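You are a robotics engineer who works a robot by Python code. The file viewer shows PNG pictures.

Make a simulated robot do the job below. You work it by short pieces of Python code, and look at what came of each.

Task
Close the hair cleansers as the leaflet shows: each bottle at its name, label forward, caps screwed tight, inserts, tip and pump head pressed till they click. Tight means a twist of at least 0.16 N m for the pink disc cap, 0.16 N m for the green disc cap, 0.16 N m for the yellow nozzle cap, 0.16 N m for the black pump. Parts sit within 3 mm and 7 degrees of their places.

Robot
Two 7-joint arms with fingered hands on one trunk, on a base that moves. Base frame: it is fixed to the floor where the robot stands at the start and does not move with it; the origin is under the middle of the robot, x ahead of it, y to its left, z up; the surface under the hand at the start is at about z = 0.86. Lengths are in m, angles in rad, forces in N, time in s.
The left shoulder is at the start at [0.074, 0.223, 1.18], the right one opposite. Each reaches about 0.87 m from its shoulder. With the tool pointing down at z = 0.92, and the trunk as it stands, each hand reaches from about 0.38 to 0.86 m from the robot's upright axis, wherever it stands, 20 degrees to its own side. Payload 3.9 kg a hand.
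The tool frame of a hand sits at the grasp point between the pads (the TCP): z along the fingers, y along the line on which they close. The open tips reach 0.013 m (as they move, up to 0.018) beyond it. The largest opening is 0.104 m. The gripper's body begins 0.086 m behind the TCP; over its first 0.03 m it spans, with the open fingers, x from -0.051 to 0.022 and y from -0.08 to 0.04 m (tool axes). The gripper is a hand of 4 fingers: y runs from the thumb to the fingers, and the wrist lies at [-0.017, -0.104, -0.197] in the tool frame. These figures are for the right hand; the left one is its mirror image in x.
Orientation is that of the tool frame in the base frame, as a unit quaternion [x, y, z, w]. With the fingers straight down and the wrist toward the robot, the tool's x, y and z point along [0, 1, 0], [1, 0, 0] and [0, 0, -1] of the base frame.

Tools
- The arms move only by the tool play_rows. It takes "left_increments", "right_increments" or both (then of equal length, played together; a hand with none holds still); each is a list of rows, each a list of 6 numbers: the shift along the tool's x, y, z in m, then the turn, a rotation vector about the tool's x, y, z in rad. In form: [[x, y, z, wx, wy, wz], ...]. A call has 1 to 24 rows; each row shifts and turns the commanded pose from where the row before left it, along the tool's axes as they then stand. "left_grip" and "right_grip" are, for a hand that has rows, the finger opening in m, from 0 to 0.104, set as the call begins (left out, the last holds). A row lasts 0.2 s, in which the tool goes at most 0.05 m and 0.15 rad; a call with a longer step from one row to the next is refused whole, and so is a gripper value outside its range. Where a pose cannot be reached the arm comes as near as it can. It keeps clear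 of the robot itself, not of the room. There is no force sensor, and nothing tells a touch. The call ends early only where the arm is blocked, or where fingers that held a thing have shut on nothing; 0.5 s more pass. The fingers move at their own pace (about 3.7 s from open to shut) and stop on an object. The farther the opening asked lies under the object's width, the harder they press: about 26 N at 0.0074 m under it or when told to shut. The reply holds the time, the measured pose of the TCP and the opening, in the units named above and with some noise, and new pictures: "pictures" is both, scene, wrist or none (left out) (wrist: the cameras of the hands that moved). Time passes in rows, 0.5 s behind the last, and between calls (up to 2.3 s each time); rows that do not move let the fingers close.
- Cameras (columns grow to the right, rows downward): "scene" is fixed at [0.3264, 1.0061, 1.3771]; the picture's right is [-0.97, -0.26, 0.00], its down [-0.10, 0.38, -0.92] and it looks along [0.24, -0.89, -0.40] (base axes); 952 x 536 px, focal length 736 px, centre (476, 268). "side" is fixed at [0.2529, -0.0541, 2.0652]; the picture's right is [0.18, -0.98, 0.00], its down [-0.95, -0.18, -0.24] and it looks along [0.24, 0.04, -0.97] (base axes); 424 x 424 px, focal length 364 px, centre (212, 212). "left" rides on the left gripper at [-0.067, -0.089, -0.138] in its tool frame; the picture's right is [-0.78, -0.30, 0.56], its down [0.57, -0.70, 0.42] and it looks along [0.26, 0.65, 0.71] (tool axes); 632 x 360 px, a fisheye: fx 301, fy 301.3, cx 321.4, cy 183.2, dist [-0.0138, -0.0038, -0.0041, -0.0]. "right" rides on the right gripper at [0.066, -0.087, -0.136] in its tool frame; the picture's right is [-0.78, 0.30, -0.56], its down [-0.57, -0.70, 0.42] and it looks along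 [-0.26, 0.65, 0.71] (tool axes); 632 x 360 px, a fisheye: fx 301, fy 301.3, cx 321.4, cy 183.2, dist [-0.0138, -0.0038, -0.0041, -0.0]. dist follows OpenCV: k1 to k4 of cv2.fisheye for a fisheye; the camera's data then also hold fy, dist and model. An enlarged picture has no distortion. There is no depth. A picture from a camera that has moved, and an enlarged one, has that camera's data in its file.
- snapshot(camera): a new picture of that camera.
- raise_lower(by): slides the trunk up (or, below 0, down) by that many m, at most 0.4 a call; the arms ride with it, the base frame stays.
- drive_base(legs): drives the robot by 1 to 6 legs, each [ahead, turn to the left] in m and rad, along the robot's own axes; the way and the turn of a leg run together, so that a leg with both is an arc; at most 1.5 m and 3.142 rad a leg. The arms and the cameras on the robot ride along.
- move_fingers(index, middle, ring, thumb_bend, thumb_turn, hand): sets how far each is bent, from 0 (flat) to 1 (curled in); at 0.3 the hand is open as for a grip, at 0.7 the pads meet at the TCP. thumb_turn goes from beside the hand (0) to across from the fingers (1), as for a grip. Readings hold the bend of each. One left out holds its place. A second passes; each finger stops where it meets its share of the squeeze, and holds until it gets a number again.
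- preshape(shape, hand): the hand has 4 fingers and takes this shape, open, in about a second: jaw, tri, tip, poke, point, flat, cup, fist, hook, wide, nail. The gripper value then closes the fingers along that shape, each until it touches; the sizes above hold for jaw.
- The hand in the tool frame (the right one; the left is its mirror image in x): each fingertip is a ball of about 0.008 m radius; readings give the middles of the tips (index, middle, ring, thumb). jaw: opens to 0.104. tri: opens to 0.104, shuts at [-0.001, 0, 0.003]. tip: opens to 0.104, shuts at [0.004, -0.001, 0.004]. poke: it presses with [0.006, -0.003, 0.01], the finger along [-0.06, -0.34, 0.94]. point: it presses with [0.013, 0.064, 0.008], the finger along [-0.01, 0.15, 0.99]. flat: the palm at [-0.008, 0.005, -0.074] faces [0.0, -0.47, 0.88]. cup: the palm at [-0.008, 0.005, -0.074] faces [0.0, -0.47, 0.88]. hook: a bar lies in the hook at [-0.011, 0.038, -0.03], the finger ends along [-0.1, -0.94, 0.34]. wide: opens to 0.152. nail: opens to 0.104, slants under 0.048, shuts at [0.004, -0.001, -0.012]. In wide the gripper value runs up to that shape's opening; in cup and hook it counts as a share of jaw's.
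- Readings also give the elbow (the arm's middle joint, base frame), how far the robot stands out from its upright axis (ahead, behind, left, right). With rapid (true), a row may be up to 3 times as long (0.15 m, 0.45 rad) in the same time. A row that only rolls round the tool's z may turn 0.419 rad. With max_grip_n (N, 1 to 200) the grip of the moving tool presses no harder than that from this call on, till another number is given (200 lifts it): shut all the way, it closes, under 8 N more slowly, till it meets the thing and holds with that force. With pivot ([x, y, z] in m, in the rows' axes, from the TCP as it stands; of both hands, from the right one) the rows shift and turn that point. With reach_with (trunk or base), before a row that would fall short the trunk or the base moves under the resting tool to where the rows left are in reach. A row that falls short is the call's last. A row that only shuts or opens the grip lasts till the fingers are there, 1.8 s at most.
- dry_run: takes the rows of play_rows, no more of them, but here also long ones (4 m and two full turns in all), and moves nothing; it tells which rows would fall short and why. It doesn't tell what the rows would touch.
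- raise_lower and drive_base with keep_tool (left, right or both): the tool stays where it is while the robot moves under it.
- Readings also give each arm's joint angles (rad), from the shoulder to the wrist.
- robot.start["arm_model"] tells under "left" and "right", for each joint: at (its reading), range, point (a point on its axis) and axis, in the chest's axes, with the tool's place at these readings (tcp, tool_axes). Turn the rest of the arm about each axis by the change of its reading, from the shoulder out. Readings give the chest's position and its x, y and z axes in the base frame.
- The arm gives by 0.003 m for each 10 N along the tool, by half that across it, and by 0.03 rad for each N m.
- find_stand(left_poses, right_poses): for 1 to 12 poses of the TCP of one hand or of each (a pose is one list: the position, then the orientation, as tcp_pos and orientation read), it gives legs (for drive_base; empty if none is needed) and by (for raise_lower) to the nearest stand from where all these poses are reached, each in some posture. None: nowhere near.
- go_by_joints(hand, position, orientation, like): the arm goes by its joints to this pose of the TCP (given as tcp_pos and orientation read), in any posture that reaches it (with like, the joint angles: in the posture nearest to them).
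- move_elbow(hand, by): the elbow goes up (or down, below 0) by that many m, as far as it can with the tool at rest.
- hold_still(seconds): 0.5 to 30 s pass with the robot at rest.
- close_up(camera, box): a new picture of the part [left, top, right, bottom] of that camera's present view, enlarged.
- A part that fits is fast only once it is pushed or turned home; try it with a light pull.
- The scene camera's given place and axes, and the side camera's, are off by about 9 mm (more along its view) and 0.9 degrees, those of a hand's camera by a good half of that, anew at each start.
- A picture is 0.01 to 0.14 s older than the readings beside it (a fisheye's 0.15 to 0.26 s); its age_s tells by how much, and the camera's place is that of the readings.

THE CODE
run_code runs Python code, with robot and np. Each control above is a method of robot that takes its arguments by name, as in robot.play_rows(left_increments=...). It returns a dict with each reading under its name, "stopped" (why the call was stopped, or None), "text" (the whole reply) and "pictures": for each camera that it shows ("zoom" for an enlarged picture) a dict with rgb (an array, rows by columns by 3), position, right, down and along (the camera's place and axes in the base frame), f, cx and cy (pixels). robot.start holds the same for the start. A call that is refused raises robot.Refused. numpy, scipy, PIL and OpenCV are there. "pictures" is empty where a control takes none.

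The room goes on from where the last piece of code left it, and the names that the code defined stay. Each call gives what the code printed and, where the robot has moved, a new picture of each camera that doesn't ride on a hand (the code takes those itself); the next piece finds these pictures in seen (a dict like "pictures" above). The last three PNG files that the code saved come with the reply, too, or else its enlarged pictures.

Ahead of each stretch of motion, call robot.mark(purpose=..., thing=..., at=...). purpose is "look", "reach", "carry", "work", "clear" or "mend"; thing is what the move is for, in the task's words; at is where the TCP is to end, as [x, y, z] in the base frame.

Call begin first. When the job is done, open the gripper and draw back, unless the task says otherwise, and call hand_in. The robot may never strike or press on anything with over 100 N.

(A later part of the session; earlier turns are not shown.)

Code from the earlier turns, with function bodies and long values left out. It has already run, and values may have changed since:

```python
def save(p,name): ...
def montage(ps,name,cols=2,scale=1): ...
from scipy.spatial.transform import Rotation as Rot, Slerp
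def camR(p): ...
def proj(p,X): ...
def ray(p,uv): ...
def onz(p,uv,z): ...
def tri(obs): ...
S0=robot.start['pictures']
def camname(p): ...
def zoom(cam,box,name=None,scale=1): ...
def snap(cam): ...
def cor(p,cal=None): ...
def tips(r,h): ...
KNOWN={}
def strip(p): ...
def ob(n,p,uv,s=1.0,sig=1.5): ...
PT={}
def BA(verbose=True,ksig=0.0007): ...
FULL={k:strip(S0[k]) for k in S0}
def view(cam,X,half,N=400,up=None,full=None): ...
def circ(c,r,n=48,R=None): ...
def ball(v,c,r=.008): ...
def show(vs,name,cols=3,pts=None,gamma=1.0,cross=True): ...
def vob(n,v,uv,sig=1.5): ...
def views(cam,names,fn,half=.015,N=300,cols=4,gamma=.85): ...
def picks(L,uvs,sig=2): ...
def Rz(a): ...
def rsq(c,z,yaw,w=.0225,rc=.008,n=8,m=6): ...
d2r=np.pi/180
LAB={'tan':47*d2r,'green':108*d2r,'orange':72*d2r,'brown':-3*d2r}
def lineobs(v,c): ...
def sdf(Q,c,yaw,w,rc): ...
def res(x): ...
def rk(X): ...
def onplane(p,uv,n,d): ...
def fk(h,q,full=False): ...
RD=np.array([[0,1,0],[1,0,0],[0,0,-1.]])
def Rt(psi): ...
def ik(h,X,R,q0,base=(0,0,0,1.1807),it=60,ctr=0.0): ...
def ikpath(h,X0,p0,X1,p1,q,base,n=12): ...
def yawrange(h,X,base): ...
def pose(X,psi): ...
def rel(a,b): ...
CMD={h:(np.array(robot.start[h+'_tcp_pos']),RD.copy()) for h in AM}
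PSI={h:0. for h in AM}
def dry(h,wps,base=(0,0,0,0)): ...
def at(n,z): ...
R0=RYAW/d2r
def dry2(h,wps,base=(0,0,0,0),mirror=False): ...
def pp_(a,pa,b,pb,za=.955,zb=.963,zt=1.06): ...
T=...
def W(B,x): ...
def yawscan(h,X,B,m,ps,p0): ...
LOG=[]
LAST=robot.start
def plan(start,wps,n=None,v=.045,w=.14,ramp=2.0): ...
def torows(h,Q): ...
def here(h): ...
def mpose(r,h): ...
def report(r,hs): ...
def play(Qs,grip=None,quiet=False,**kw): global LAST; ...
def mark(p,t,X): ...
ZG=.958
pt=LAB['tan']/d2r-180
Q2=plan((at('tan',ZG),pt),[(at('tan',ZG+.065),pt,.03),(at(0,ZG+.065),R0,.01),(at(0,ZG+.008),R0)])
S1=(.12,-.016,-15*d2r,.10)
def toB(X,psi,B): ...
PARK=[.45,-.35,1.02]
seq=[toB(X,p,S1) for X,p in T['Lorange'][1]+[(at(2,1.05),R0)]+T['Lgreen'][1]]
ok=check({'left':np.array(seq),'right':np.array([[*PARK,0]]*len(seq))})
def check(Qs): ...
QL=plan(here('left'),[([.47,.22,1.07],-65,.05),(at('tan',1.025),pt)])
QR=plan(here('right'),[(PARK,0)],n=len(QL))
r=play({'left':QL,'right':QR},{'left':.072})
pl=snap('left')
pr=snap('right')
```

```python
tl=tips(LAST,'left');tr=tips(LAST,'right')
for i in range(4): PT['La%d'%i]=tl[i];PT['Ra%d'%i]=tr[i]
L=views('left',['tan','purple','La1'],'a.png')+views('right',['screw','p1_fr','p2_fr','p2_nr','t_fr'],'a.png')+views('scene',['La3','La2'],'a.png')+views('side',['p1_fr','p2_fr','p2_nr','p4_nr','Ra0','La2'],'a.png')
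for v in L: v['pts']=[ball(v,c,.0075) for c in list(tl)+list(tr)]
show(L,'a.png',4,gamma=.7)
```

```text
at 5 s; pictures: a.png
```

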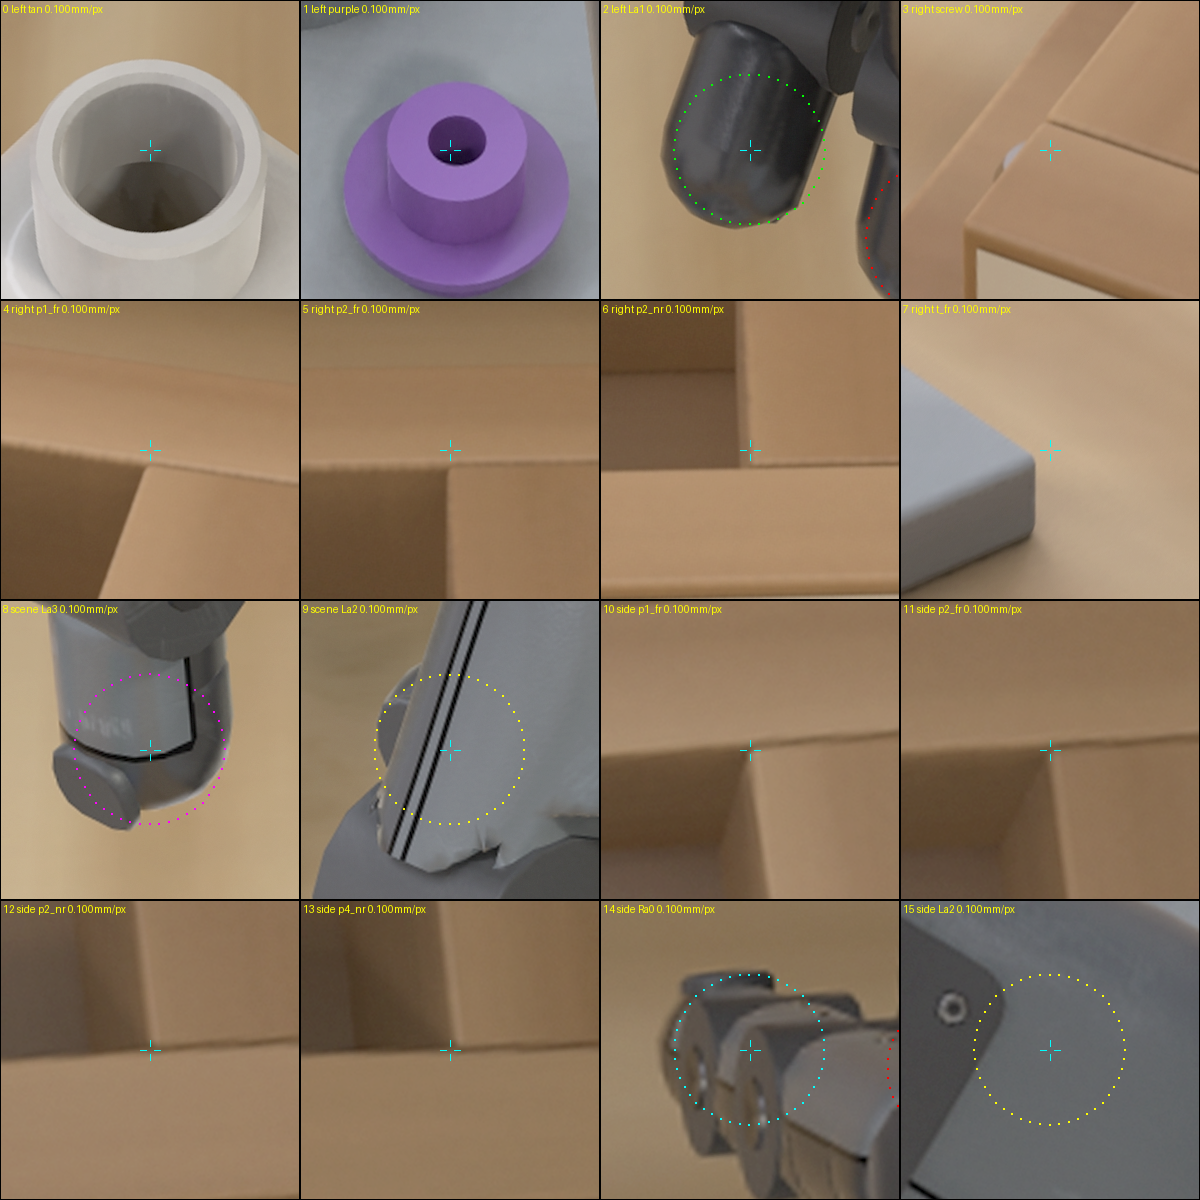

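```python
picks(L,[(149,152),(457,141),None,None,(147,466,3),(448,465,3),(747,466,3),(1035,461,3),(150,728,4),None,(748,748,3),(1049,749,3),(152,1048,3),(461,1049,3),None,None])
picks(L[2:3],[(737,153,2)])
Mx=np.diag([-1.,1,1])
Rl=RD.T@camR(S0['left']);Rr=RD.T@camR(S0['right']);Rm=Rot.from_matrix([Rl,Mx@Rr@Mx]).mean().as_matrix()
MOUNT={'left':(np.array([-.067,-.089,-.138]),Rm),'right':(np.array([.066,-.087,-.136]),Mx@Rm@Mx)}
def tool(p):
    t,Rm=MOUNT[p['cam']];R=camR(p)@Rm.T;return p['position']-R@t,R
def tips2(p,r):
    X,R=tool(p);return X+np.array(r[p['cam']+'_fingertips'])@R.T
for i in range(4):
    KNOWN['L%d'%i]=tips2(S0['left'],robot.start)[i];KNOWN['R%d'%i]=tips2(S0['right'],robot.start)[i];KNOWN['La%d'%i]=tips2(pl,LAST)[i]
for p in (S0['left'],S0['right'],pl,pr):
    X,R=tool(p);print(X,Rot.from_matrix(R@RD.T).as_euler('xyz',degrees=True))
print(CMD['left'][0],PSI,CMD['right'][0])
BA(ksig=.0005)
```

```text
[0.4704 0.3453 1.1283] [ 0.0405 -0.0075 -0.0314]
[ 0.5986 -0.1655  1.1567] [ 0.0405  0.0075 -0.0314]
[0.3966 0.1532 1.0252] [  -0.0574    0.4117 -121.5622]
[ 0.4483 -0.3502  1.0181] [0.09   0.0075 0.0175]
[0.3957 0.1525 1.025 ] {'left': -121.48321343784677, 'right': 0.0} [ 0.45 -0.35  1.02]
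scene [ 0.005  -0.0043 -0.0198 -0.0009  0.006  -0.0092] [0.0009 0.0008 0.0012 0.0008 0.001  0.001 ]
side [ 0.0042  0.0015  0.0119  0.004   0.0027 -0.0001] [0.0022 0.0023 0.001  0.002  0.0018 0.0009]
left [ 0.0016 -0.0018  0.0147 -0.0067 -0.0123 -0.0051] [0.0004 0.0004 0.0004 0.0015 0.0016 0.0009]
right [ 0.0003  0.0001 -0.0166  0.0062  0.0035 -0.0075] [0.0006 0.0005 0.0007 0.0017 0.0017 0.0009]
L0 [0.5292 0.3334 1.1253] sd [0.4 0.4 0.4] [('le', 0.2)] [-0.0001 -0.0004 -0.0002]
L1 [0.5298 0.3559 1.1245] sd [0.4 0.4 0.4] [('le', 0.2)] [-0.0003  0.0006  0.    ]
L2 [0.5299 0.3801 1.128 ] sd [0.4 0.5 0.5] [('sc', 0.2)] [-0.0005  0.0001 -0.0009]
L3 [0.4108 0.345  1.1266] sd [0.3 0.4 0.4] [('le', 0.4), ('sc', 0.1)] [ 0.0002 -0.0003 -0.0009]
La1 [0.3831 0.1098 1.0207] sd [0.3 0.4 0.4] [('le', 0.1)] [ 0.0002  0.0002 -0.0002]
La3 [0.4191 0.19   1.0226] sd [0.4 0.5 0.5] [('sc', 0.6)] [-0.0003 -0.0003  0.0007]
R0 [ 0.6575 -0.1546  1.1544] sd [0.4 0.4 0.4] [('ri', 0.2), ('sc', 0.3)] [-0.0004 -0.0006  0.0005]
R1 [ 0.6578 -0.1776  1.1537] sd [0.5 0.5 0.6] [('ri', 0.4)] [ 0.0003 -0.0011  0.0009]
R3 [ 0.5389 -0.1654  1.1558] sd [0.4 0.4 0.5] [('ri', 0.3)] [-0.0003 -0.0002  0.    ]
blue [0.4714 0.3042 0.8903] sd [0.3 0.3 0.6] [('le', 0.0), ('sc', 0.0), ('si', 0.0)] 
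brown [0.7689 0.555  0.9932] sd [0.7 0.7 0.5] [('si', 0.2), ('sc', 0.1)] 
green [0.6962 0.1033 0.9931] sd [0.4 0.5 0.5] [('le', 0.1), ('sc', 0.3), ('si', 0.3), ('ri', 0.2)] 
greentop [0.5209 0.3263 0.9019] sd [0.3 0.4 0.6] [('le', 0.1), ('sc', 0.1), ('si', 0.1)] 
headtop [0.4865 0.1924 0.8914] sd [0.3 0.4 0.6] [('le', 0.1), ('si', 0.1), ('sc', 0.1)] 
leaf_bl [ 0.7286 -0.0604  0.9819] sd [0.5 0.5 0.6] [('sc', 0.1), ('si', 0.1), ('ri', 0.2)] 
orange [0.6738 0.5048 0.9933] sd [0.6 0.6 0.5] [('si', 0.2), ('sc', 0.1)] 
p1_fr [ 0.6539 -0.1742  0.9038] sd [0.5 0.6 0.6] [('le', 0.6), ('sc', 0.1), ('ri', 0.2), ('ri', 0.6), ('si', 0.2)] 
p2_fr [ 0.663  -0.2536  0.9038] sd [0.6 0.6 0.6] [('sc', 0.0), ('ri', 0.3), ('ri', 0.4), ('si', 0.2)] 
p2_nr [ 0.6162 -0.2588  0.9038] sd [0.6 0.6 0.6] [('sc', 0.2), ('ri', 0.1), ('ri', 0.6), ('si', 0.2)] 
p4_nr [ 0.6345 -0.4179  0.9038] sd [0.7 0.8 0.6] [('sc', 0.4), ('ri', 0.1), ('si', 0.1)] 
pinktop [0.4917 0.4217 0.902 ] sd [0.4 0.4 0.6] [('sc', 0.1), ('si', 0.0), ('le', 0.3)] 
purple [0.4962 0.1426 0.8903] sd [0.3 0.4 0.6] [('le', 0.2), ('sc', 0.3), ('si', 0.2), ('ri', 0.3), ('le', 1.1)] 
redtop [0.5365 0.2393 0.8887] sd [0.3 0.4 0.6] [('le', 0.1), ('si', 0.1), ('sc', 0.0)] 
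rk_nl [ 0.5831 -0.1169  0.9039] sd [0.5 0.6 0.6] [('le', 0.2), ('sc', 0.5), ('si', 0.3), ('ri', 0.4)] 
screw [ 0.6216 -0.0995  0.875 ] sd [0.5 0.5 0.6] [('le', 0.3), ('sc', 0.1), ('si', 0.1), ('ri', 0.2)] 
stem [0.5394 0.128  1.0214] sd [0.3 0.4 0.5] [('le', 0.2), ('sc', 0.1), ('si', 0.2), ('ri', 0.1)] 
t_fl [0.5508 0.4609 0.8708] sd [0.5 0.5 0.6] [('le', 0.2), ('sc', 0.2), ('si', 0.0)] 
t_fr [0.5917 0.1043 0.8707] sd [0.4 0.5 0.6] [('le', 0.3), ('sc', 0.1), ('si', 0.3), ('ri', 0.4), ('ri', 1.2)] 
t_nr [0.4632 0.0894 0.8707] sd [0.4 0.5 0.6] [('le', 0.2), ('sc', 0.2), ('si', 0.4), ('ri', 0.5)] 
tan [0.3954 0.1524 0.9933] sd [0.2 0.4 0.5] [('le', 0.2), ('sc', 0.1), ('si', 0.2), ('le', 0.1)] 
yeltop [0.5373 0.1917 0.9187] sd [0.3 0.4 0.6] [('le', 0.1), ('sc', 0.1), ('si', 0.1)] 
cost 46.66288434862067 89
at 5 s; pictures: none, as the robot has not moved
```

```python
e=PT['p2_nr']-PT['p4_nr'];PITCH=np.linalg.norm(e)/2;EY=e/np.linalg.norm(e);EY[2]=0;EX=np.cross(EY,[0,0,1]);RYAW=np.arctan2(EX[1],EX[0]);R0=RYAW/d2r
PW=.0474
c2=(PT['p2_fr']+PT['p2_nr'])/2+EY*PW/2
POCK=[c2+EY*PITCH*(1-i) for i in range(4)];print(np.array(POCK),R0,PITCH)
def go(h,wps,grip=None,chk=True,n=None,v=.045,w=.14,ramp=2.0,**kw):
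    Q=plan(here(h),wps,n,v,w,ramp)
    if chk: assert check({h:Q})
    return play({h:Q},None if grip is None else {h:grip},**kw)
def setgrip(h,g,**kw):
    r=play({h:np.array([[*CMD[h][0],PSI[h]]])},{h:g},**kw);print('  tips',r[h+'_fingertips'],r[h+'_bend']);return r
go('left',[(at('tan',.956),pt,0,.025)],grip=.062)
r=setgrip('left',0,max_grip_n=14)
def bottle_pts(c,yaw,R=None):
    # c = mouth centre
    R=np.eye(3) if R is None else R
    return [c+Q@R.T for Q in (rsq([0,0],-.1265,yaw,.023,.0105),rsq([0,0],-.0359,yaw,.023,.0105),circ([0,0,0],.0112))]
L=[view('scene',at('tan',.94),.075,600),view('left',at('tan',.96),.06,600)]
show(L,'a.png',2,bottle_pts(PT['tan'],LAB['tan']),.8,False)
```

```text
[[ 0.6277 -0.1531  0.9038]
 [ 0.6369 -0.2327  0.9038]
 [ 0.6461 -0.3122  0.9038]
 [ 0.6552 -0.3917  0.9038]] 6.5820188656102685 0.08004470228017027
left t 6.3 tcp [0.3967 0.1528 0.956 ] err mm [1.3 0.4 0. ] rot err deg [ 0.19 -0.17  0.05] grip 0.0614 q [0.478, 1.038, -0.346, 2.225, 1.881, -1.658, -1.028]
left t 8.0 tcp [0.3966 0.1529 0.9562] err mm [1.2 0.5 0.2] rot err deg [ 0.19 -0.17  0.05] grip 0.0394 q [0.478, 1.038, -0.344, 2.225, 1.881, -1.658, -1.026]
  tips [[-0.0091, 0.0274, 0.0035], [0.0108, 0.0281, 0.0036], [0.0302, -0.0073, -0.0589], [0.0001, -0.0304, 0.0031]] [0.55, 0.55, 0.99, 0.55, 1.0]
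at 8 s; pictures: scene, side, a.png
```

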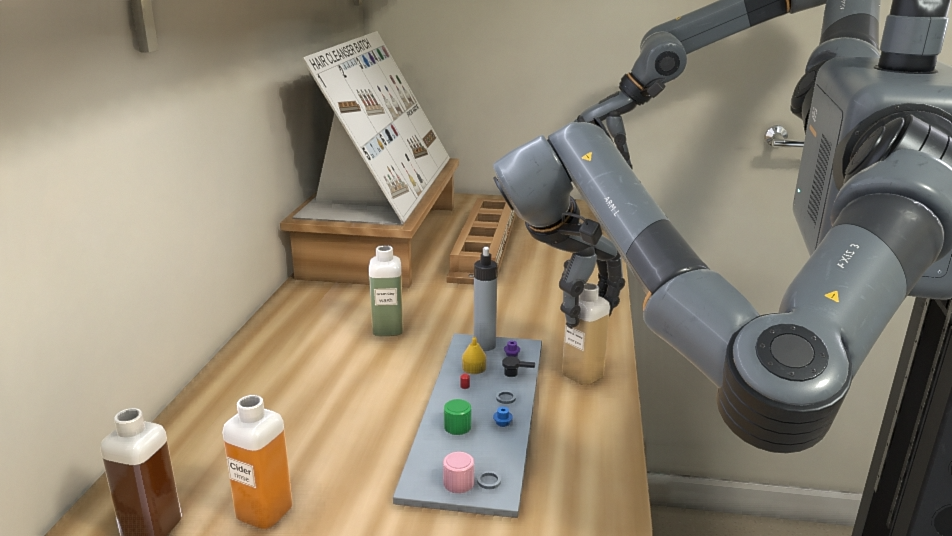

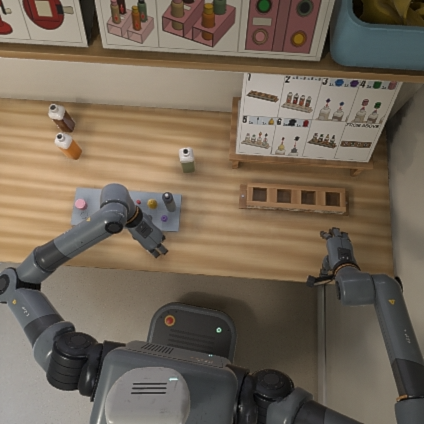

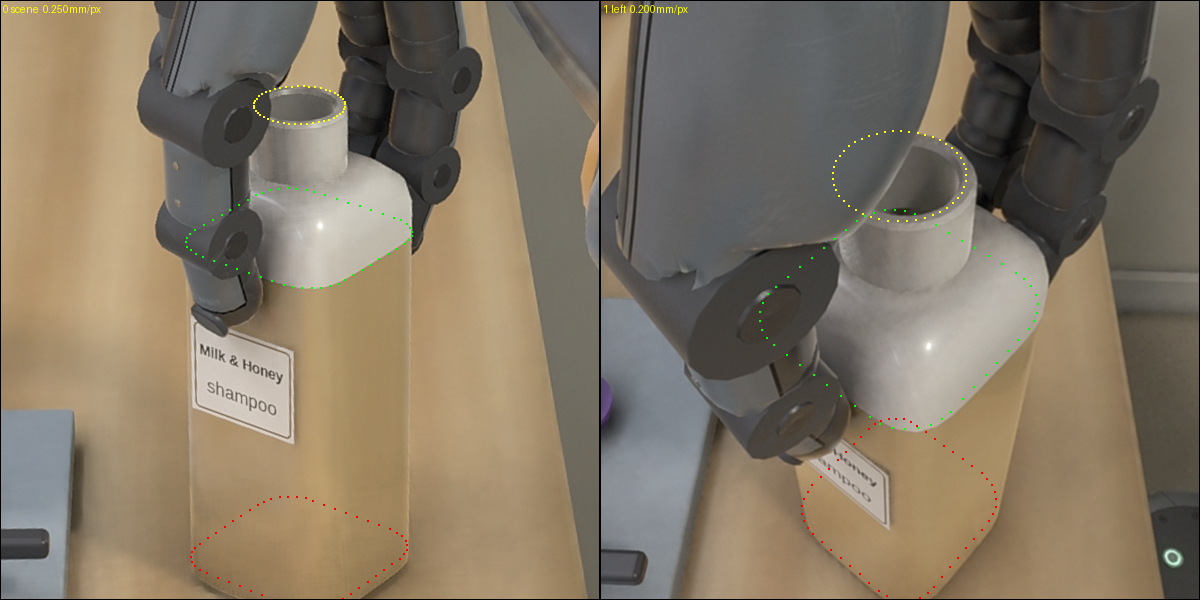

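```python
mark('carry','Milk & Honey bottle',at(0,.964))
go('left',[(at('tan',1.025),pt,.035,.03),(at(0,1.03),R0,.015,.04),(at(0,1.004),R0,0,.02)])
def bviews(i,fn='a.png',cams=('scene','right','left'),dz=.0373,off=(0,0,0)):
    c=np.array([*POCK[i][:2],CMD['left'][0][2]+dz])+off
    L=[view(cam,c-[0,0,.02],.036,400) for cam in cams]+[view(cam,c-[0,0,.128],.04,400) for cam in cams]
    show(L,fn,len(cams),bottle_pts(c,RYAW)+[rsq(POCK[i],POCK[i][2],RYAW,PW/2,.0001,1,10)],.75,False);return L
L=bviews(0)
print(tool(snap('left'))[0]-CMD['left'][0],LAST['left_fingertips'])
```

```text
time_s: 11.3
left_tcp_pos: [0.5419, -0.0412, 1.0292]
left_orientation: [0.908, 0.42, 0.0, 0.001]
left_grip_width: 0.0096
left_shape: tri
left_bend: [0.65, 0.66, 0.95, 0.66, 1.0]
left_fingertips: [[-0.0077, 0.0136, 0.0037], [0.0112, 0.0116, 0.004], [0.0301, -0.0077, -0.0539], [0.0001, -0.0147, 0.0029]]
left_joint angles: [1.018, 0.648, -0.833, 2.023, 0.911, -1.424, 0.648]
left_elbow: [0.3373, 0.3321, 1.0878]
right_tcp_pos: [0.4499, -0.3518, 1.0199]
right_orientation: [0.707, 0.707, 0.0, 0.0]
right_grip_width: 0.1037
right_shape: jaw
right_bend: [0.3, 0.3, 0.3, 0.3, 0.98]
right_fingertips: [[0.0115, 0.0592, 0.0028], [-0.011, 0.0589, 0.004], [-0.0354, 0.06, 0.0001], [0.0002, -0.0595, 0.001]]
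right_joint angles: [0.565, 2.304, -0.81, 2.173, -1.253, 0.511, -2.836]
right_elbow: [0.0434, -0.4517, 1.3526]
left joints allow a turn about the tool's z of: [3.316, -2.443]
trunk travel left (down, up): [-0.633, 0.307]
robot x, y, heading: [-0.0023, 0.0045, 0.001]
stands out: [0.6, 0.235, 0.404, 0.523]
chest position: [-0.0011, 0.0005, 1.1808]
chest axes: [[1.0, 0.0, 0.0002], [0.0, 1.0, -0.0004], [-0.0002, 0.0004, 1.0]]
stopped in row 14 (left hand): the held thing left the tool; the commanded pose is now the measured one
Traceback (most recent call last):
  File "code27", line 3, in <module>
    go('left',[(at('tan',1.025),pt,.035,.03),(at(0,1.03),R0,.015,.04),(at(0,1.004),R0,0,.02)])
    ~~^^^^^^^^^^^^^^^^^^^^^^^^^^^^^^^^^^^^^^^^^^^^^^^^^^^^^^^^^^^^^^^^^^^^^^^^^^^^^^^^^^^^^^^^
  File "code26", line 9, in go
    return play({h:Q},None if grip is None else {h:grip},**kw)
  File "code21", line 46, in play
    print(r['text']);raise RuntimeError('stopped')
                     ^^^^^^^^^^^^^^^^^^^^^^^^^^^^^
RuntimeError: stopped
at 11 s; pictures: scene, side
```

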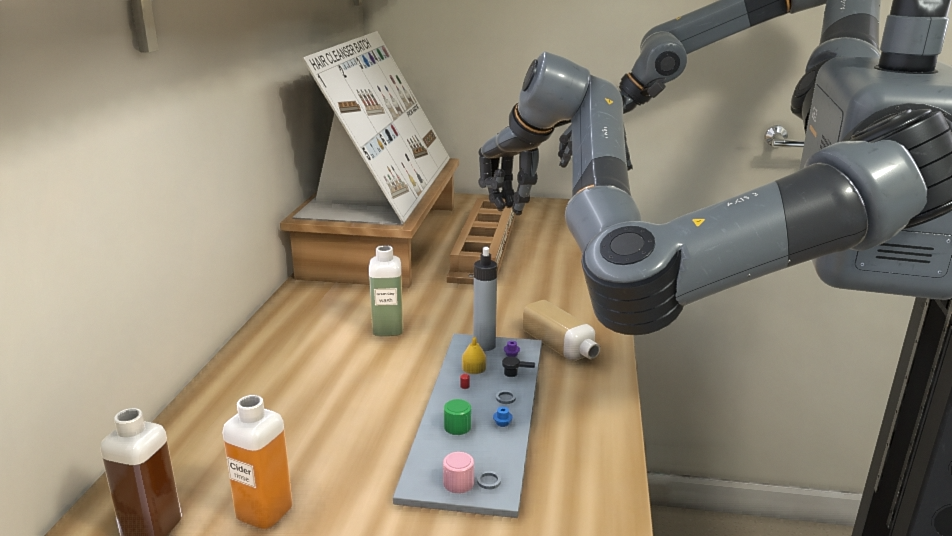

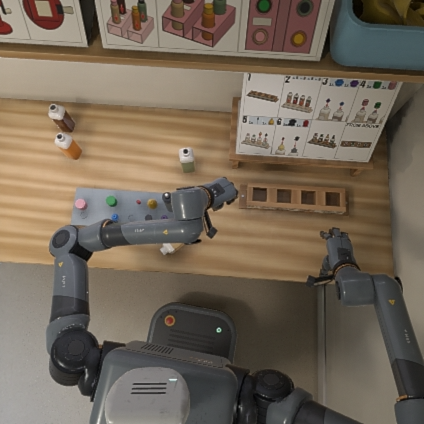

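```python
def resync(h,r=None):
    r=r or LAST;X,R=mpose(r,h);X2,R2=tool(snap(h))
    CMD[h]=((X+X2)/2,Rot.from_matrix([R,R2]).mean().as_matrix());y=CMD[h][1][:,1];p=np.arctan2(y[1],y[0])/d2r
    PSI[h]=p+360*round((PSI[h]-p)/360);print(h,'resync',X,X2,PSI[h])
resync('left')
X=onz(cor(FULL['scene']),(560,330),.888);print(X)
L=[view('scene',X,.085,900)];show(L,'a.png',1,cross=False)
L2=[view('side',X,.085,500),view('right',X,.085,500),view('left',X,.085,500)];show(L2,'b.png',3,cross=False)
for c,r in LOG[-2:-1]: print(r['text'])
```

```text
left resync [ 0.5419 -0.0412  1.0292] [ 0.5421 -0.0414  1.0295] -40.326434343620605
[0.439  0.0827 0.888 ]
time_s: 8.0
left_tcp_pos: [0.3966, 0.1529, 0.9562]
left_orientation: [0.963, -0.271, 0.001, -0.002]
left_grip_width: 0.0394
left_shape: tri
left_bend: [0.55, 0.55, 0.99, 0.55, 1.0]
left_fingertips: [[-0.0091, 0.0274, 0.0035], [0.0108, 0.0281, 0.0036], [0.0302, -0.0073, -0.0589], [0.0001, -0.0304, 0.0031]]
left_joint angles: [0.478, 1.038, -0.344, 2.225, 1.881, -1.658, -1.026]
left_elbow: [0.2056, 0.4534, 1.0644]
right_tcp_pos: [0.4501, -0.3521, 1.0197]
right_orientation: [0.707, 0.707, 0.0, 0.0]
right_grip_width: 0.1037
right_shape: jaw
right_bend: [0.3, 0.3, 0.3, 0.3, 0.98]
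right_fingertips: [[0.0115, 0.0592, 0.0028], [-0.011, 0.0589, 0.004], [-0.0354, 0.06, 0.0001], [0.0002, -0.0595, 0.001]]
right_joint angles: [0.565, 2.304, -0.81, 2.173, -1.253, 0.511, -2.836]
right_elbow: [0.0434, -0.4517, 1.3526]
left joints allow a turn about the tool's z of: [2.443, -0.698]
trunk travel left (down, up): [-0.633, 0.307]
robot x, y, heading: [-0.0023, 0.0045, 0.001]
stands out: [0.527, 0.235, 0.534, 0.524]
chest position: [-0.0008, 0.0001, 1.1808]
chest axes: [[1.0, 0.0, 0.0], [0.0, 1.0, 0.0], [0.0, 0.0, 1.0]]
at 11 s; pictures: a.png, b.png
```

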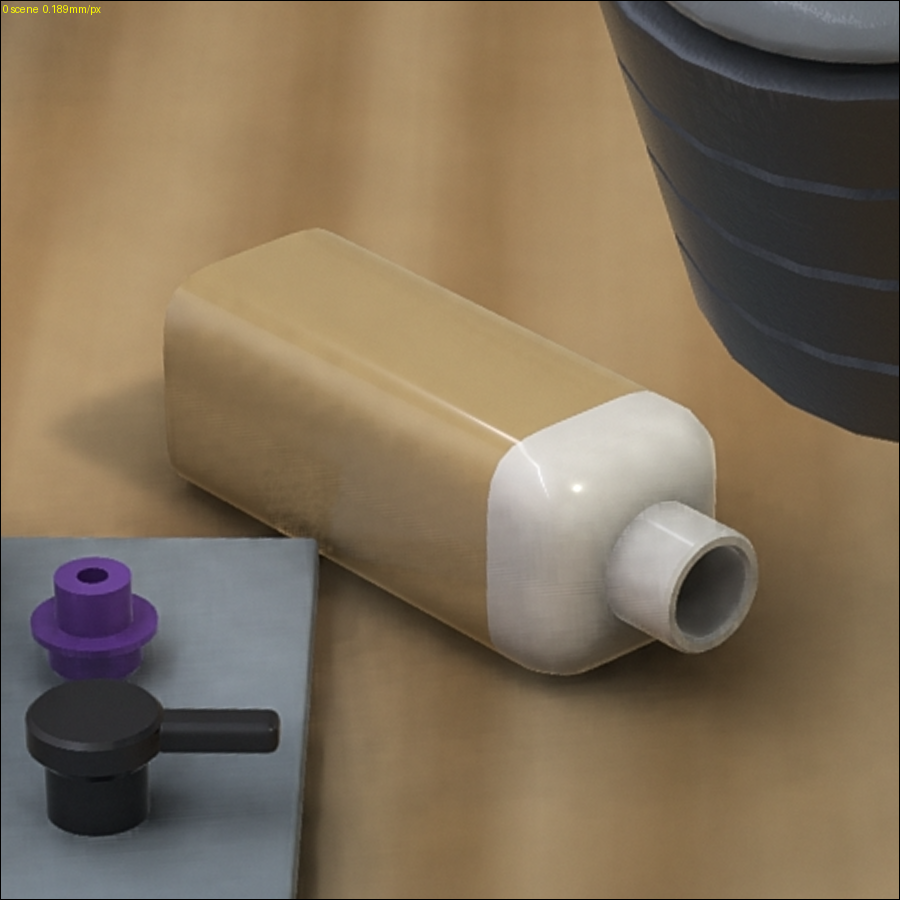

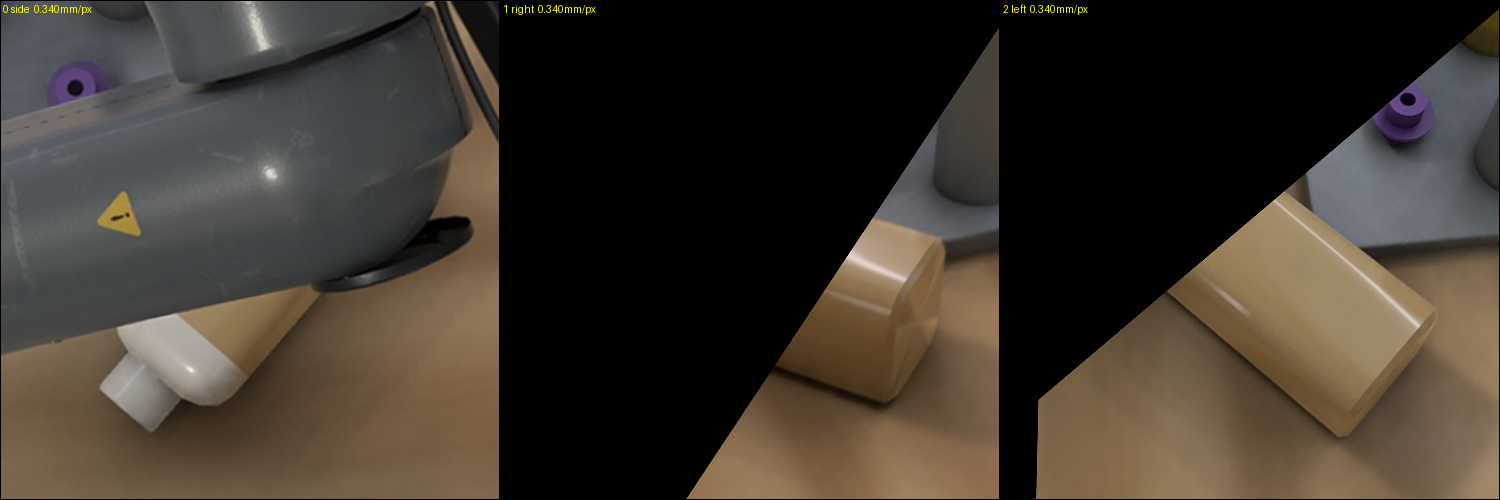

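```python
ZT=.8645
m=onz(L[0],(717,594),ZT+.023);m2=onz(L2[0],(125,410),ZT+.023)
b=(onz(L2[2],(1437-1000,313),ZT+.030)+onz(L2[2],(1346-1000,433),ZT+.016))/2
print(m,m2,b,np.linalg.norm(m-b),np.arctan2((m-b)[1],(m-b)[0])/d2r)
ya=np.arctan2((m-b)[1],(m-b)[0])
Rb=Rz(ya)@Rot.from_euler('y',90,degrees=True).as_matrix()
pts=bottle_pts(m,0,Rb)
show(L,'a.png',1,pts,cross=False)
s=robot.snapshot(camera='left');print(s.keys())
tl=tips(LAST,'left');v=view('scene',tl[[0,1,3]].mean(0),.04,500);v['pts']=[ball(v,c) for c in tl]
show([L2[0],L2[2],v],'b.png',3,pts,cross=False)
import os;print(sorted(os.listdir('.'))[-30:])
```

```text
[0.3842 0.1306 0.8875] [0.385  0.1254 0.8875] [0.4846 0.04   0.8875] 0.13523626226818505 137.9423011637449
dict_keys(['stopped', 'text', 'taken', 'pictures'])
['.link', '.mark', '.new', '.shown', 'a.png', 'b.png', 'c.png', 'now.json', 'pics', 'printed.txt']
at 11 s; pictures: a.png, b.png
```

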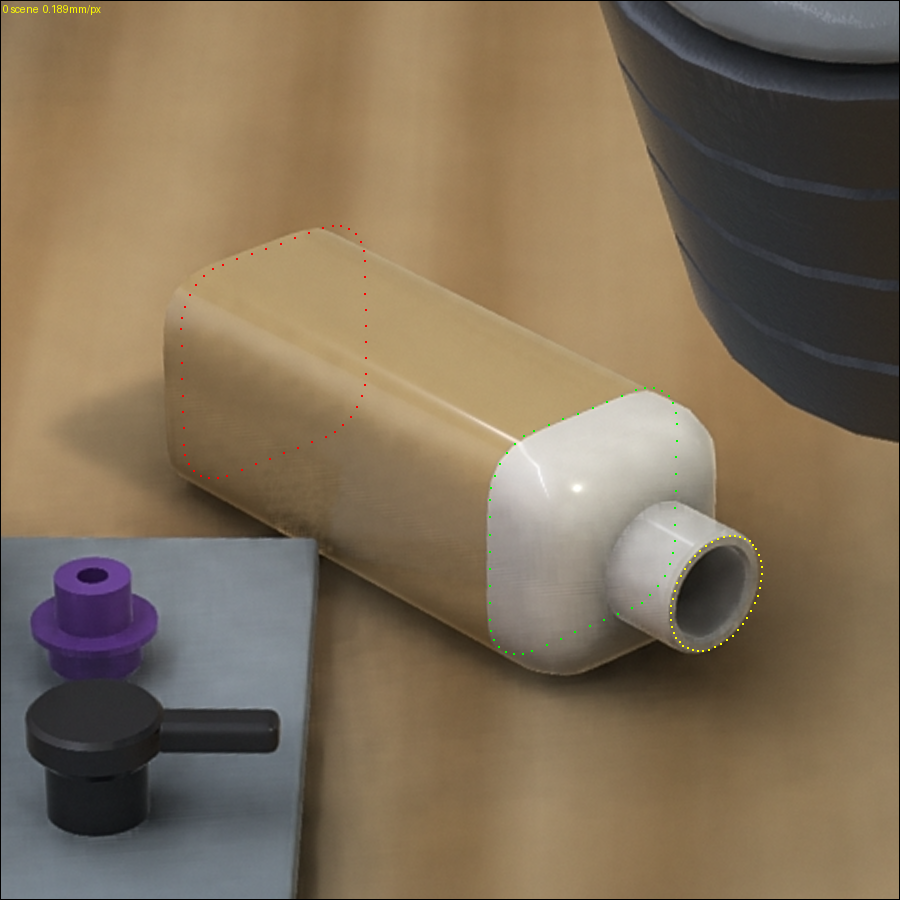

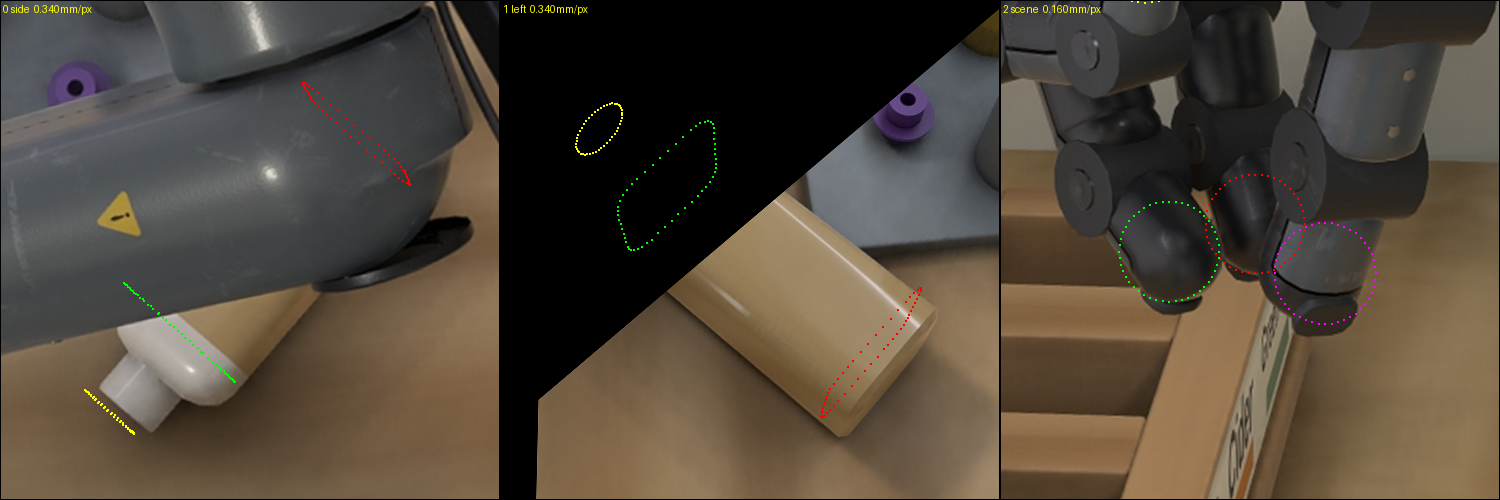

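```python
m,e=tri([(L[0],(715,594)),(L2[0],(125,410))]);print(m,e)
zc=m[2]
b=(onz(L2[2],(1437-1000,313),zc+.007)+onz(L2[2],(1346-1000,433),zc-.007))/2
ya=np.arctan2((m-b)[1],(m-b)[0]);print(b,np.linalg.norm(m-b),ya/d2r)
Rb=Rz(ya)@Rot.from_euler('y',90,degrees=True).as_matrix()
BW,BRC=.0222,.008
def bottle_pts(c,yaw,R=None):
    R=np.eye(3) if R is None else R
    return [c+Q@R.T for Q in (rsq([0,0],-.128,yaw,BW,BRC),rsq([0,0],-.0359,yaw,BW,BRC),circ([0,0,0],.0112))]
pts=bottle_pts(m,0,Rb)
a_=Rb[:,2]
A=[view('scene',m-a_*.03,.04,500),view('scene',m-a_*.115,.04,500),view('side',m-a_*.03,.04,500),view('left',m-a_*.115,.04,500),view('scene',at('green',.965),.04,500),view('scene',at('green',.88),.04,500)]
for v in A[:4]: v['pts']=pts
for v in A[4:]: v['pts']=bottle_pts(PT['green'],LAB['green'])
show(A,'a.png',3,cross=False)
```

```text
[0.3851 0.1258 0.8848] [0.000162159447146567, 0.00016215944714660914]
[0.4851 0.0408 0.8848] 0.1312624540162204 139.61051131535243
at 11 s; pictures: a.png
```

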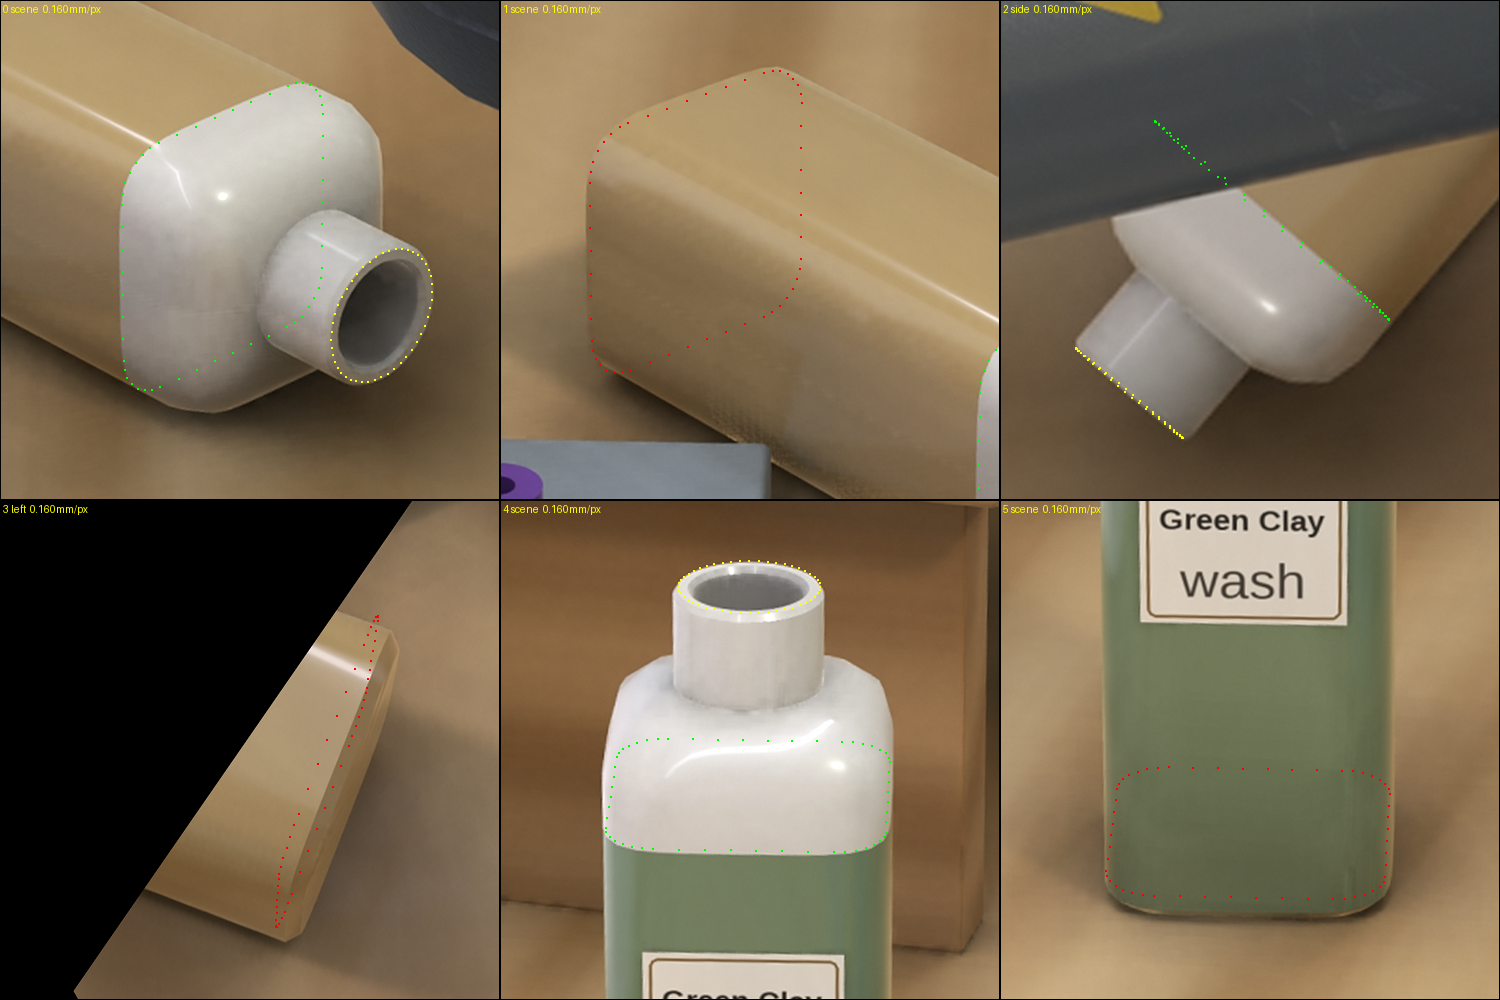

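```python
ZT=.8622;BW,BRC=.0226,.0095
def R6(o):
    o=np.r_[o,0,0][:3];return Rz(o[0]*d2r)@RD@Rot.from_euler('YX',o[1:],degrees=True).as_matrix()
def O6(R,near=0):
    e=Rot.from_matrix(RD.T@R).as_euler('ZYX',degrees=True);p=-e[0];return np.array([p+360*round((near-p)/360),e[1],e[2]])
def pose(X,o): return (np.array(X,float),R6(o))
def here(h): return (CMD[h][0],O6(CMD[h][1],PSI[h]))
def plan(start,wps,n=None,v=.045,w=.14,ramp=2.0):
    f=lambda X,o: np.r_[X,o,0,0][:6]
    Pn=[f(*start)]+[f(k[0],k[1]) for k in wps]
    bl=[0]+[k[2] if len(k)>2 else .03 for k in wps];sp=[k[3] if len(k)>3 else v for k in wps]
    L=[max(np.linalg.norm((b-a)[:3]),1e-9) for a,b in zip(Pn,Pn[1:])]
    pts=[Pn[0]];vs=[];cur=Pn[0]
    for i in range(1,len(Pn)):
        if i<len(Pn)-1 and bl[i]>0:
            fa=min(bl[i]/L[i-1],.5 if i>1 else .95);fb=min(bl[i]/L[i],.5 if i<len(Pn)-2 else .95)
            A=Pn[i]+(Pn[i-1]-Pn[i])*fa;Bq=Pn[i]+(Pn[i+1]-Pn[i])*fb
        else: A=Bq=Pn[i]
        for t in np.linspace(0,1,21)[1:]: pts.append(cur+(A-cur)*t);vs.append(sp[i-1])
        if A is not Bq:
            for t in np.linspace(0,1,21)[1:]: pts.append((1-t)**2*A+2*t*(1-t)*Pn[i]+t*t*Bq);vs.append(sp[i-1]*(1-t)+sp[i]*t)
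        cur=Bq
    pts=np.array(pts);d=np.diff(pts,axis=0)
    c=np.r_[0,np.cumsum(np.maximum(np.linalg.norm(d[:,:3],axis=1)/np.array(vs),np.linalg.norm(d[:,3:],axis=1)*d2r/w)+1e-9)];C=c[-1]
    N=max(int(np.ceil(C+ramp)),1) if n is None else n
    rp=min(max(N-C,.01) if n is None else min(max(N-C,.01),3),N/2)
    t=np.linspace(0,N,N*20+1);vel=np.minimum(1,np.minimum(t,N-t)/rp);s=np.r_[0,np.cumsum((vel[1:]+vel[:-1])/2)];s=s/s[-1]*C
    return np.array([np.interp(s[20::20],c,pts[:,k]) for k in range(6)]).T
def torows(h,Q):
    a=CMD[h];rows=[]
    for q in Q:
        b=pose(q[:3],q[3:]);rows.append([round(float(t),7)+0. for t in rel(a,b)]);a=b
    return rows
def play(Qs,grip=None,quiet=False,**kw):
    global LAST
    N=len(next(iter(Qs.values())));k=int(np.ceil(N/24));cuts=np.linspace(0,N,k+1).round().astype(int)
    for a,b in zip(cuts,cuts[1:]):
        args={h+'_increments':torows(h,Q[a:b]) for h,Q in Qs.items()}
        if grip and a==0: args.update({h+'_grip':float(g) for h,g in grip.items()})
        r=robot.play_rows(**args,**kw);LAST=r
        for h,Q in Qs.items(): CMD[h]=pose(Q[b-1][:3],Q[b-1][3:]);PSI[h]=float(Q[b-1][3])
        LOG.append(({h:CMD[h] for h in CMD},{k:v for k,v in r.items() if k!='pictures'}))
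        if r['stopped'] or 'short' in r['text']:
            report(r,Qs);print(r['text'].split('\n')[-2:]);raise RuntimeError('stopped')
        tail=r['text'].split('chest axes')[1].split('\n')[1:]
        if tail: print('NOTE',tail)
    if not quiet: report(r,Qs)
    return r
def setgrip(h,g,n=1,**kw):
    r=play({h:np.array([np.r_[here(h)]]*n)},None if g is None else {h:g},**kw);print('  tips',r[h+'_fingertips'],r[h+'_bend']);return r
TY=45.
og=np.array([ya/d2r-270,TY,0]);Rg=R6(og);g=m-a_*.069;Xg=g-Rg@[.0005,-.001,.0035]
ou=np.array([R0-90,TY-90,0]);SPOT=np.array([.50,-.03]);Xu=np.array([*SPOT,ZT+.062])-R6(ou)@[.0005,-.001,.0035]
Qa=plan(here('left'),[(Xg+[0,0,.065],og,.025),(Xg,og,0,.02)])
Qb=plan((Xg,og),[(Xg+[0,0,.035],og,.015,.02),(Xu+[0,0,.02],ou,.008),(Xu,ou,0,.015)])
Qc=plan((Xu,ou),[(np.array([*SPOT,.95]),[R0-90,-15],.01),(np.array([*SPOT,.944]),R0-90)])
Qd=plan((np.array([*SPOT,.944]),R0-90),[(np.array([*SPOT,1.0]),R0-90),(at(0,1.0),R0-90),(at(0,.954),R0-90)])
print(len(Qa),len(Qb),check({'left':Qa}),check({'left':np.r_[Qa,Qb]}),check({'left':np.r_[Qa,Qb,Qc,Qd]}))
q=np.array(LAST['left_joint angles'])
for i,x in enumerate(np.r_[Qa,Qb,Qc]):
    q,e=ik('left',x[:3],R6(x[3:]),q)
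    if i%4==0 or i==len(Qa)-1: p=fk('left',q,True)[2]+[0,0,1.18];print(i,q.round(2),'elbow',p[3].round(3),'wrist',p[5].round(3),round(e,4))
```

```text
18 17 True True True
0 [ 1.02  0.66 -0.84  2.03  0.92 -1.41  0.63] elbow [0.335 0.336 1.09 ] wrist [0.472 0.041 1.224] 0.0
4 [ 0.94  0.84 -0.86  2.2   1.   -1.27  0.2 ] elbow [0.308 0.384 1.095] wrist [0.445 0.078 1.202] 0.0
8 [ 0.74  1.09 -0.8   2.4   1.14 -0.99 -0.43] elbow [0.247 0.447 1.102] wrist [0.412 0.142 1.165] 0.0
12 [ 0.4   1.28 -0.52  2.44  1.68 -0.81 -1.43] elbow [0.169 0.488 1.108] wrist [0.402 0.223 1.115] 0.0
16 [ 0.27  1.21 -0.56  2.33  1.77 -0.82 -1.82] elbow [0.15  0.484 1.077] wrist [0.406 0.244 1.04 ] 0.0
17 [ 0.26  1.2  -0.56  2.33  1.76 -0.82 -1.83] elbow [0.149 0.483 1.075] wrist [0.406 0.244 1.037] 0.0
20 [ 0.37  1.22 -0.55  2.37  1.73 -0.88 -1.59] elbow [0.169 0.483 1.089] wrist [0.413 0.228 1.083] 0.0
24 [ 0.79  0.98 -0.79  2.15  1.64 -1.19 -0.9 ] elbow [0.267 0.425 1.088] wrist [0.479 0.145 1.126] 0.0
28 [ 1.01  0.73 -0.87  1.72  1.84 -1.4  -0.56] elbow [0.328 0.354 1.096] wrist [0.568 0.098 1.122] 0.0
32 [ 1.08  0.51 -0.86  1.24  2.07 -1.52 -0.36] elbow [0.351 0.291 1.089] wrist [0.64  0.09  1.068] 0.0
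36 [ 1.06  0.55 -0.87  1.36  1.99 -1.44 -0.37] elbow [0.346 0.305 1.087] wrist [0.624 0.089 1.075] 0.0
40 [ 1.03  0.79 -0.95  1.9   1.57 -1.14 -0.24] elbow [0.325 0.365 1.106] wrist [0.527 0.078 1.139] 0.0
at 11 s; pictures: scene, side
```

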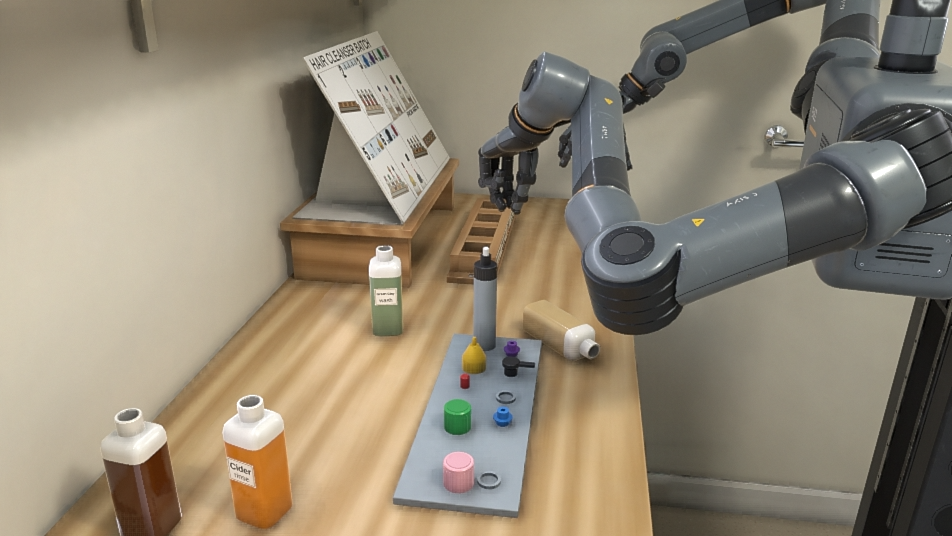

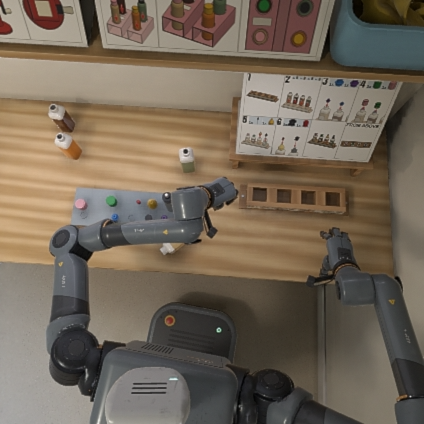

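```python
BASE=[0,0,0,1.1807]
OB={'green':(PT['green'],.03),'brown':(PT['brown'],.03),'orange':(PT['orange'],.03),'pump':(PT['stem'],.016),'pink':(PT['pinktop'],.016),'gcap':(PT['greentop'],.016),'yellow':(PT['yeltop'],.016),'purple':(PT['purple'],.012),'blue':(PT['blue'],.012),'head':(PT['headtop'],.012),'red':(PT['redtop'],.006)}
def seg(a,b,r,n): return [(a+(b-a)*t,r) for t in np.linspace(0,1,n)]
def body(h,q,X,R,g=.07):
    B=Rz(BASE[2]);x,r,p,a=fk(h,q,True);p=p@B.T+[BASE[0],BASE[1],BASE[3]];a=a@B.T
    foot=p[4]+a[4]*((p[5]-p[4])@a[4]);s=1 if h=='right' else -1
    t=lambda x,y,z: X+R@[s*x,y,z]
    S={'upper':seg(p[2],p[3],.06,3),'elbow':[(p[3],.078)],'fore':seg(p[4],foot,.052,6),'wrist':seg(foot,p[5]+(p[5]-foot)*.15,.058,2)+seg(p[5],t(-.017,-.065,-.145),.048,2),
       'cam':[(t(.066,-.087,-.136),.022)],'palm':seg(t(-.017,-.04,-.115),t(-.014,.015,-.08),.037,3),
       'thumb':seg(t(0,-.035,-.08),t(0,-g/2-.015,-.03),.016,3)+seg(t(0,-g/2-.012,-.012),t(0,-g/2-.009,.003),.011,2),
       'fing':seg(t(.011,g/2+.015,-.035),t(.011,g/2+.009,.003),.01,3)+seg(t(-.011,g/2+.02,-.035),t(-.011,g/2+.009,.003),.01,3)+[(t(-.034,.02,-.033),.012)]}
    return S
def clear(h,Q,skip=(),g=.07,lim=.03):
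    q=np.array(LAST[h+'_joint angles']);best={}
    for i,x in enumerate(Q):
        R=R6(x[3:]);q,e=ik(h,x[:3],R,q,BASE)
        for part,L in body(h,q,x[:3],R,g).items():
            for c,r in L:
                D={}
                for n,(o,ro) in OB.items():
                    if n not in skip: D[n]=np.hypot(max(np.hypot(*(c-o)[:2])-ro,0),max(c[2]-o[2],0))
                k=rk(c)
                D['table']=np.hypot(max(.335-k[0],0),max(k[2]-ZT,0));D['wallR']=k[1]+.668;D['wallB']=.915-k[0]
                D['shelf']=np.hypot(max(.69-k[0],0),max(1.41-k[2],0));dy=max(k[1]+.112,0)
                D['stand']=np.linalg.norm([max(.697-k[0],0),dy,max(k[2]-.972,0)])
                u=np.array([.863-.711,1.236-.975]);tt=np.clip((k[[0,2]]-[.711,.975])@u/(u@u),0,1);D['leaflet']=np.hypot(np.linalg.norm(k[[0,2]]-[.711,.975]-tt*u),max(k[1]+.133,0))
                D['rack']=np.linalg.norm([max(abs(k[0]-.606)-.04,0),max(abs(k[1]+.345)-.165,0),max(k[2]-.904,0)]);D['handle']=np.linalg.norm(c-[.06,-.6,1.03])-.05
                for n,d in D.items():
                    if d-r<best.get(n,(lim,))[0]: best[n]=(round(float(d-r),3),part,i)
    return best
TY=47.
og=np.array([ya/d2r-270,TY,0]);Rg=R6(og);g=m-a_*.069;Xg=g-Rg@[.0005,-.001,.0035]
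Qa=plan(here('left'),[(Xg+[0,0,.065],og,.025),(Xg,og,0,.02)]);print(clear('left',Qa))
for SP,ps in [([.48,-.19],-60),([.47,-.17],-83),([.46,-.13],-83)]:
    SPOT=np.array(SP);ou=np.array([ps,TY-90,0]);Xu=np.array([*SPOT,ZT+.062])-R6(ou)@[.0005,-.001,.0035]
    Qb=plan((Xg,og),[(Xg+[0,0,.04],og,.015,.02),(Xu+[0,0,.025],ou,.008),(Xu,ou,0,.015)])
    print(SP,ps,clear('left',Qb,lim=.05),check({'left':np.r_[Qa,Qb]}))
```

```text
{'purple': (0.019, 'thumb', 16), 'table': (0.005, 'fing', 17)}
[0.48, -0.19] -60 {'purple': (0.019, 'thumb', 0), 'table': (0.008, 'fing', 0), 'head': (0.043, 'thumb', 0), 'pump': (0.035, 'fore', 19), 'rack': (0.047, 'palm', 19)} True
[0.47, -0.17] -83 {'purple': (0.019, 'thumb', 0), 'head': (0.044, 'thumb', 0), 'table': (0.009, 'fing', 0), 'pump': (0.04, 'fore', 17)} True
[0.46, -0.13] -83 {'purple': (0.019, 'thumb', 0), 'head': (0.044, 'thumb', 0), 'table': (0.009, 'fing', 0), 'pump': (0.029, 'fore', 17)} True
at 11 s; pictures: scene, side
```

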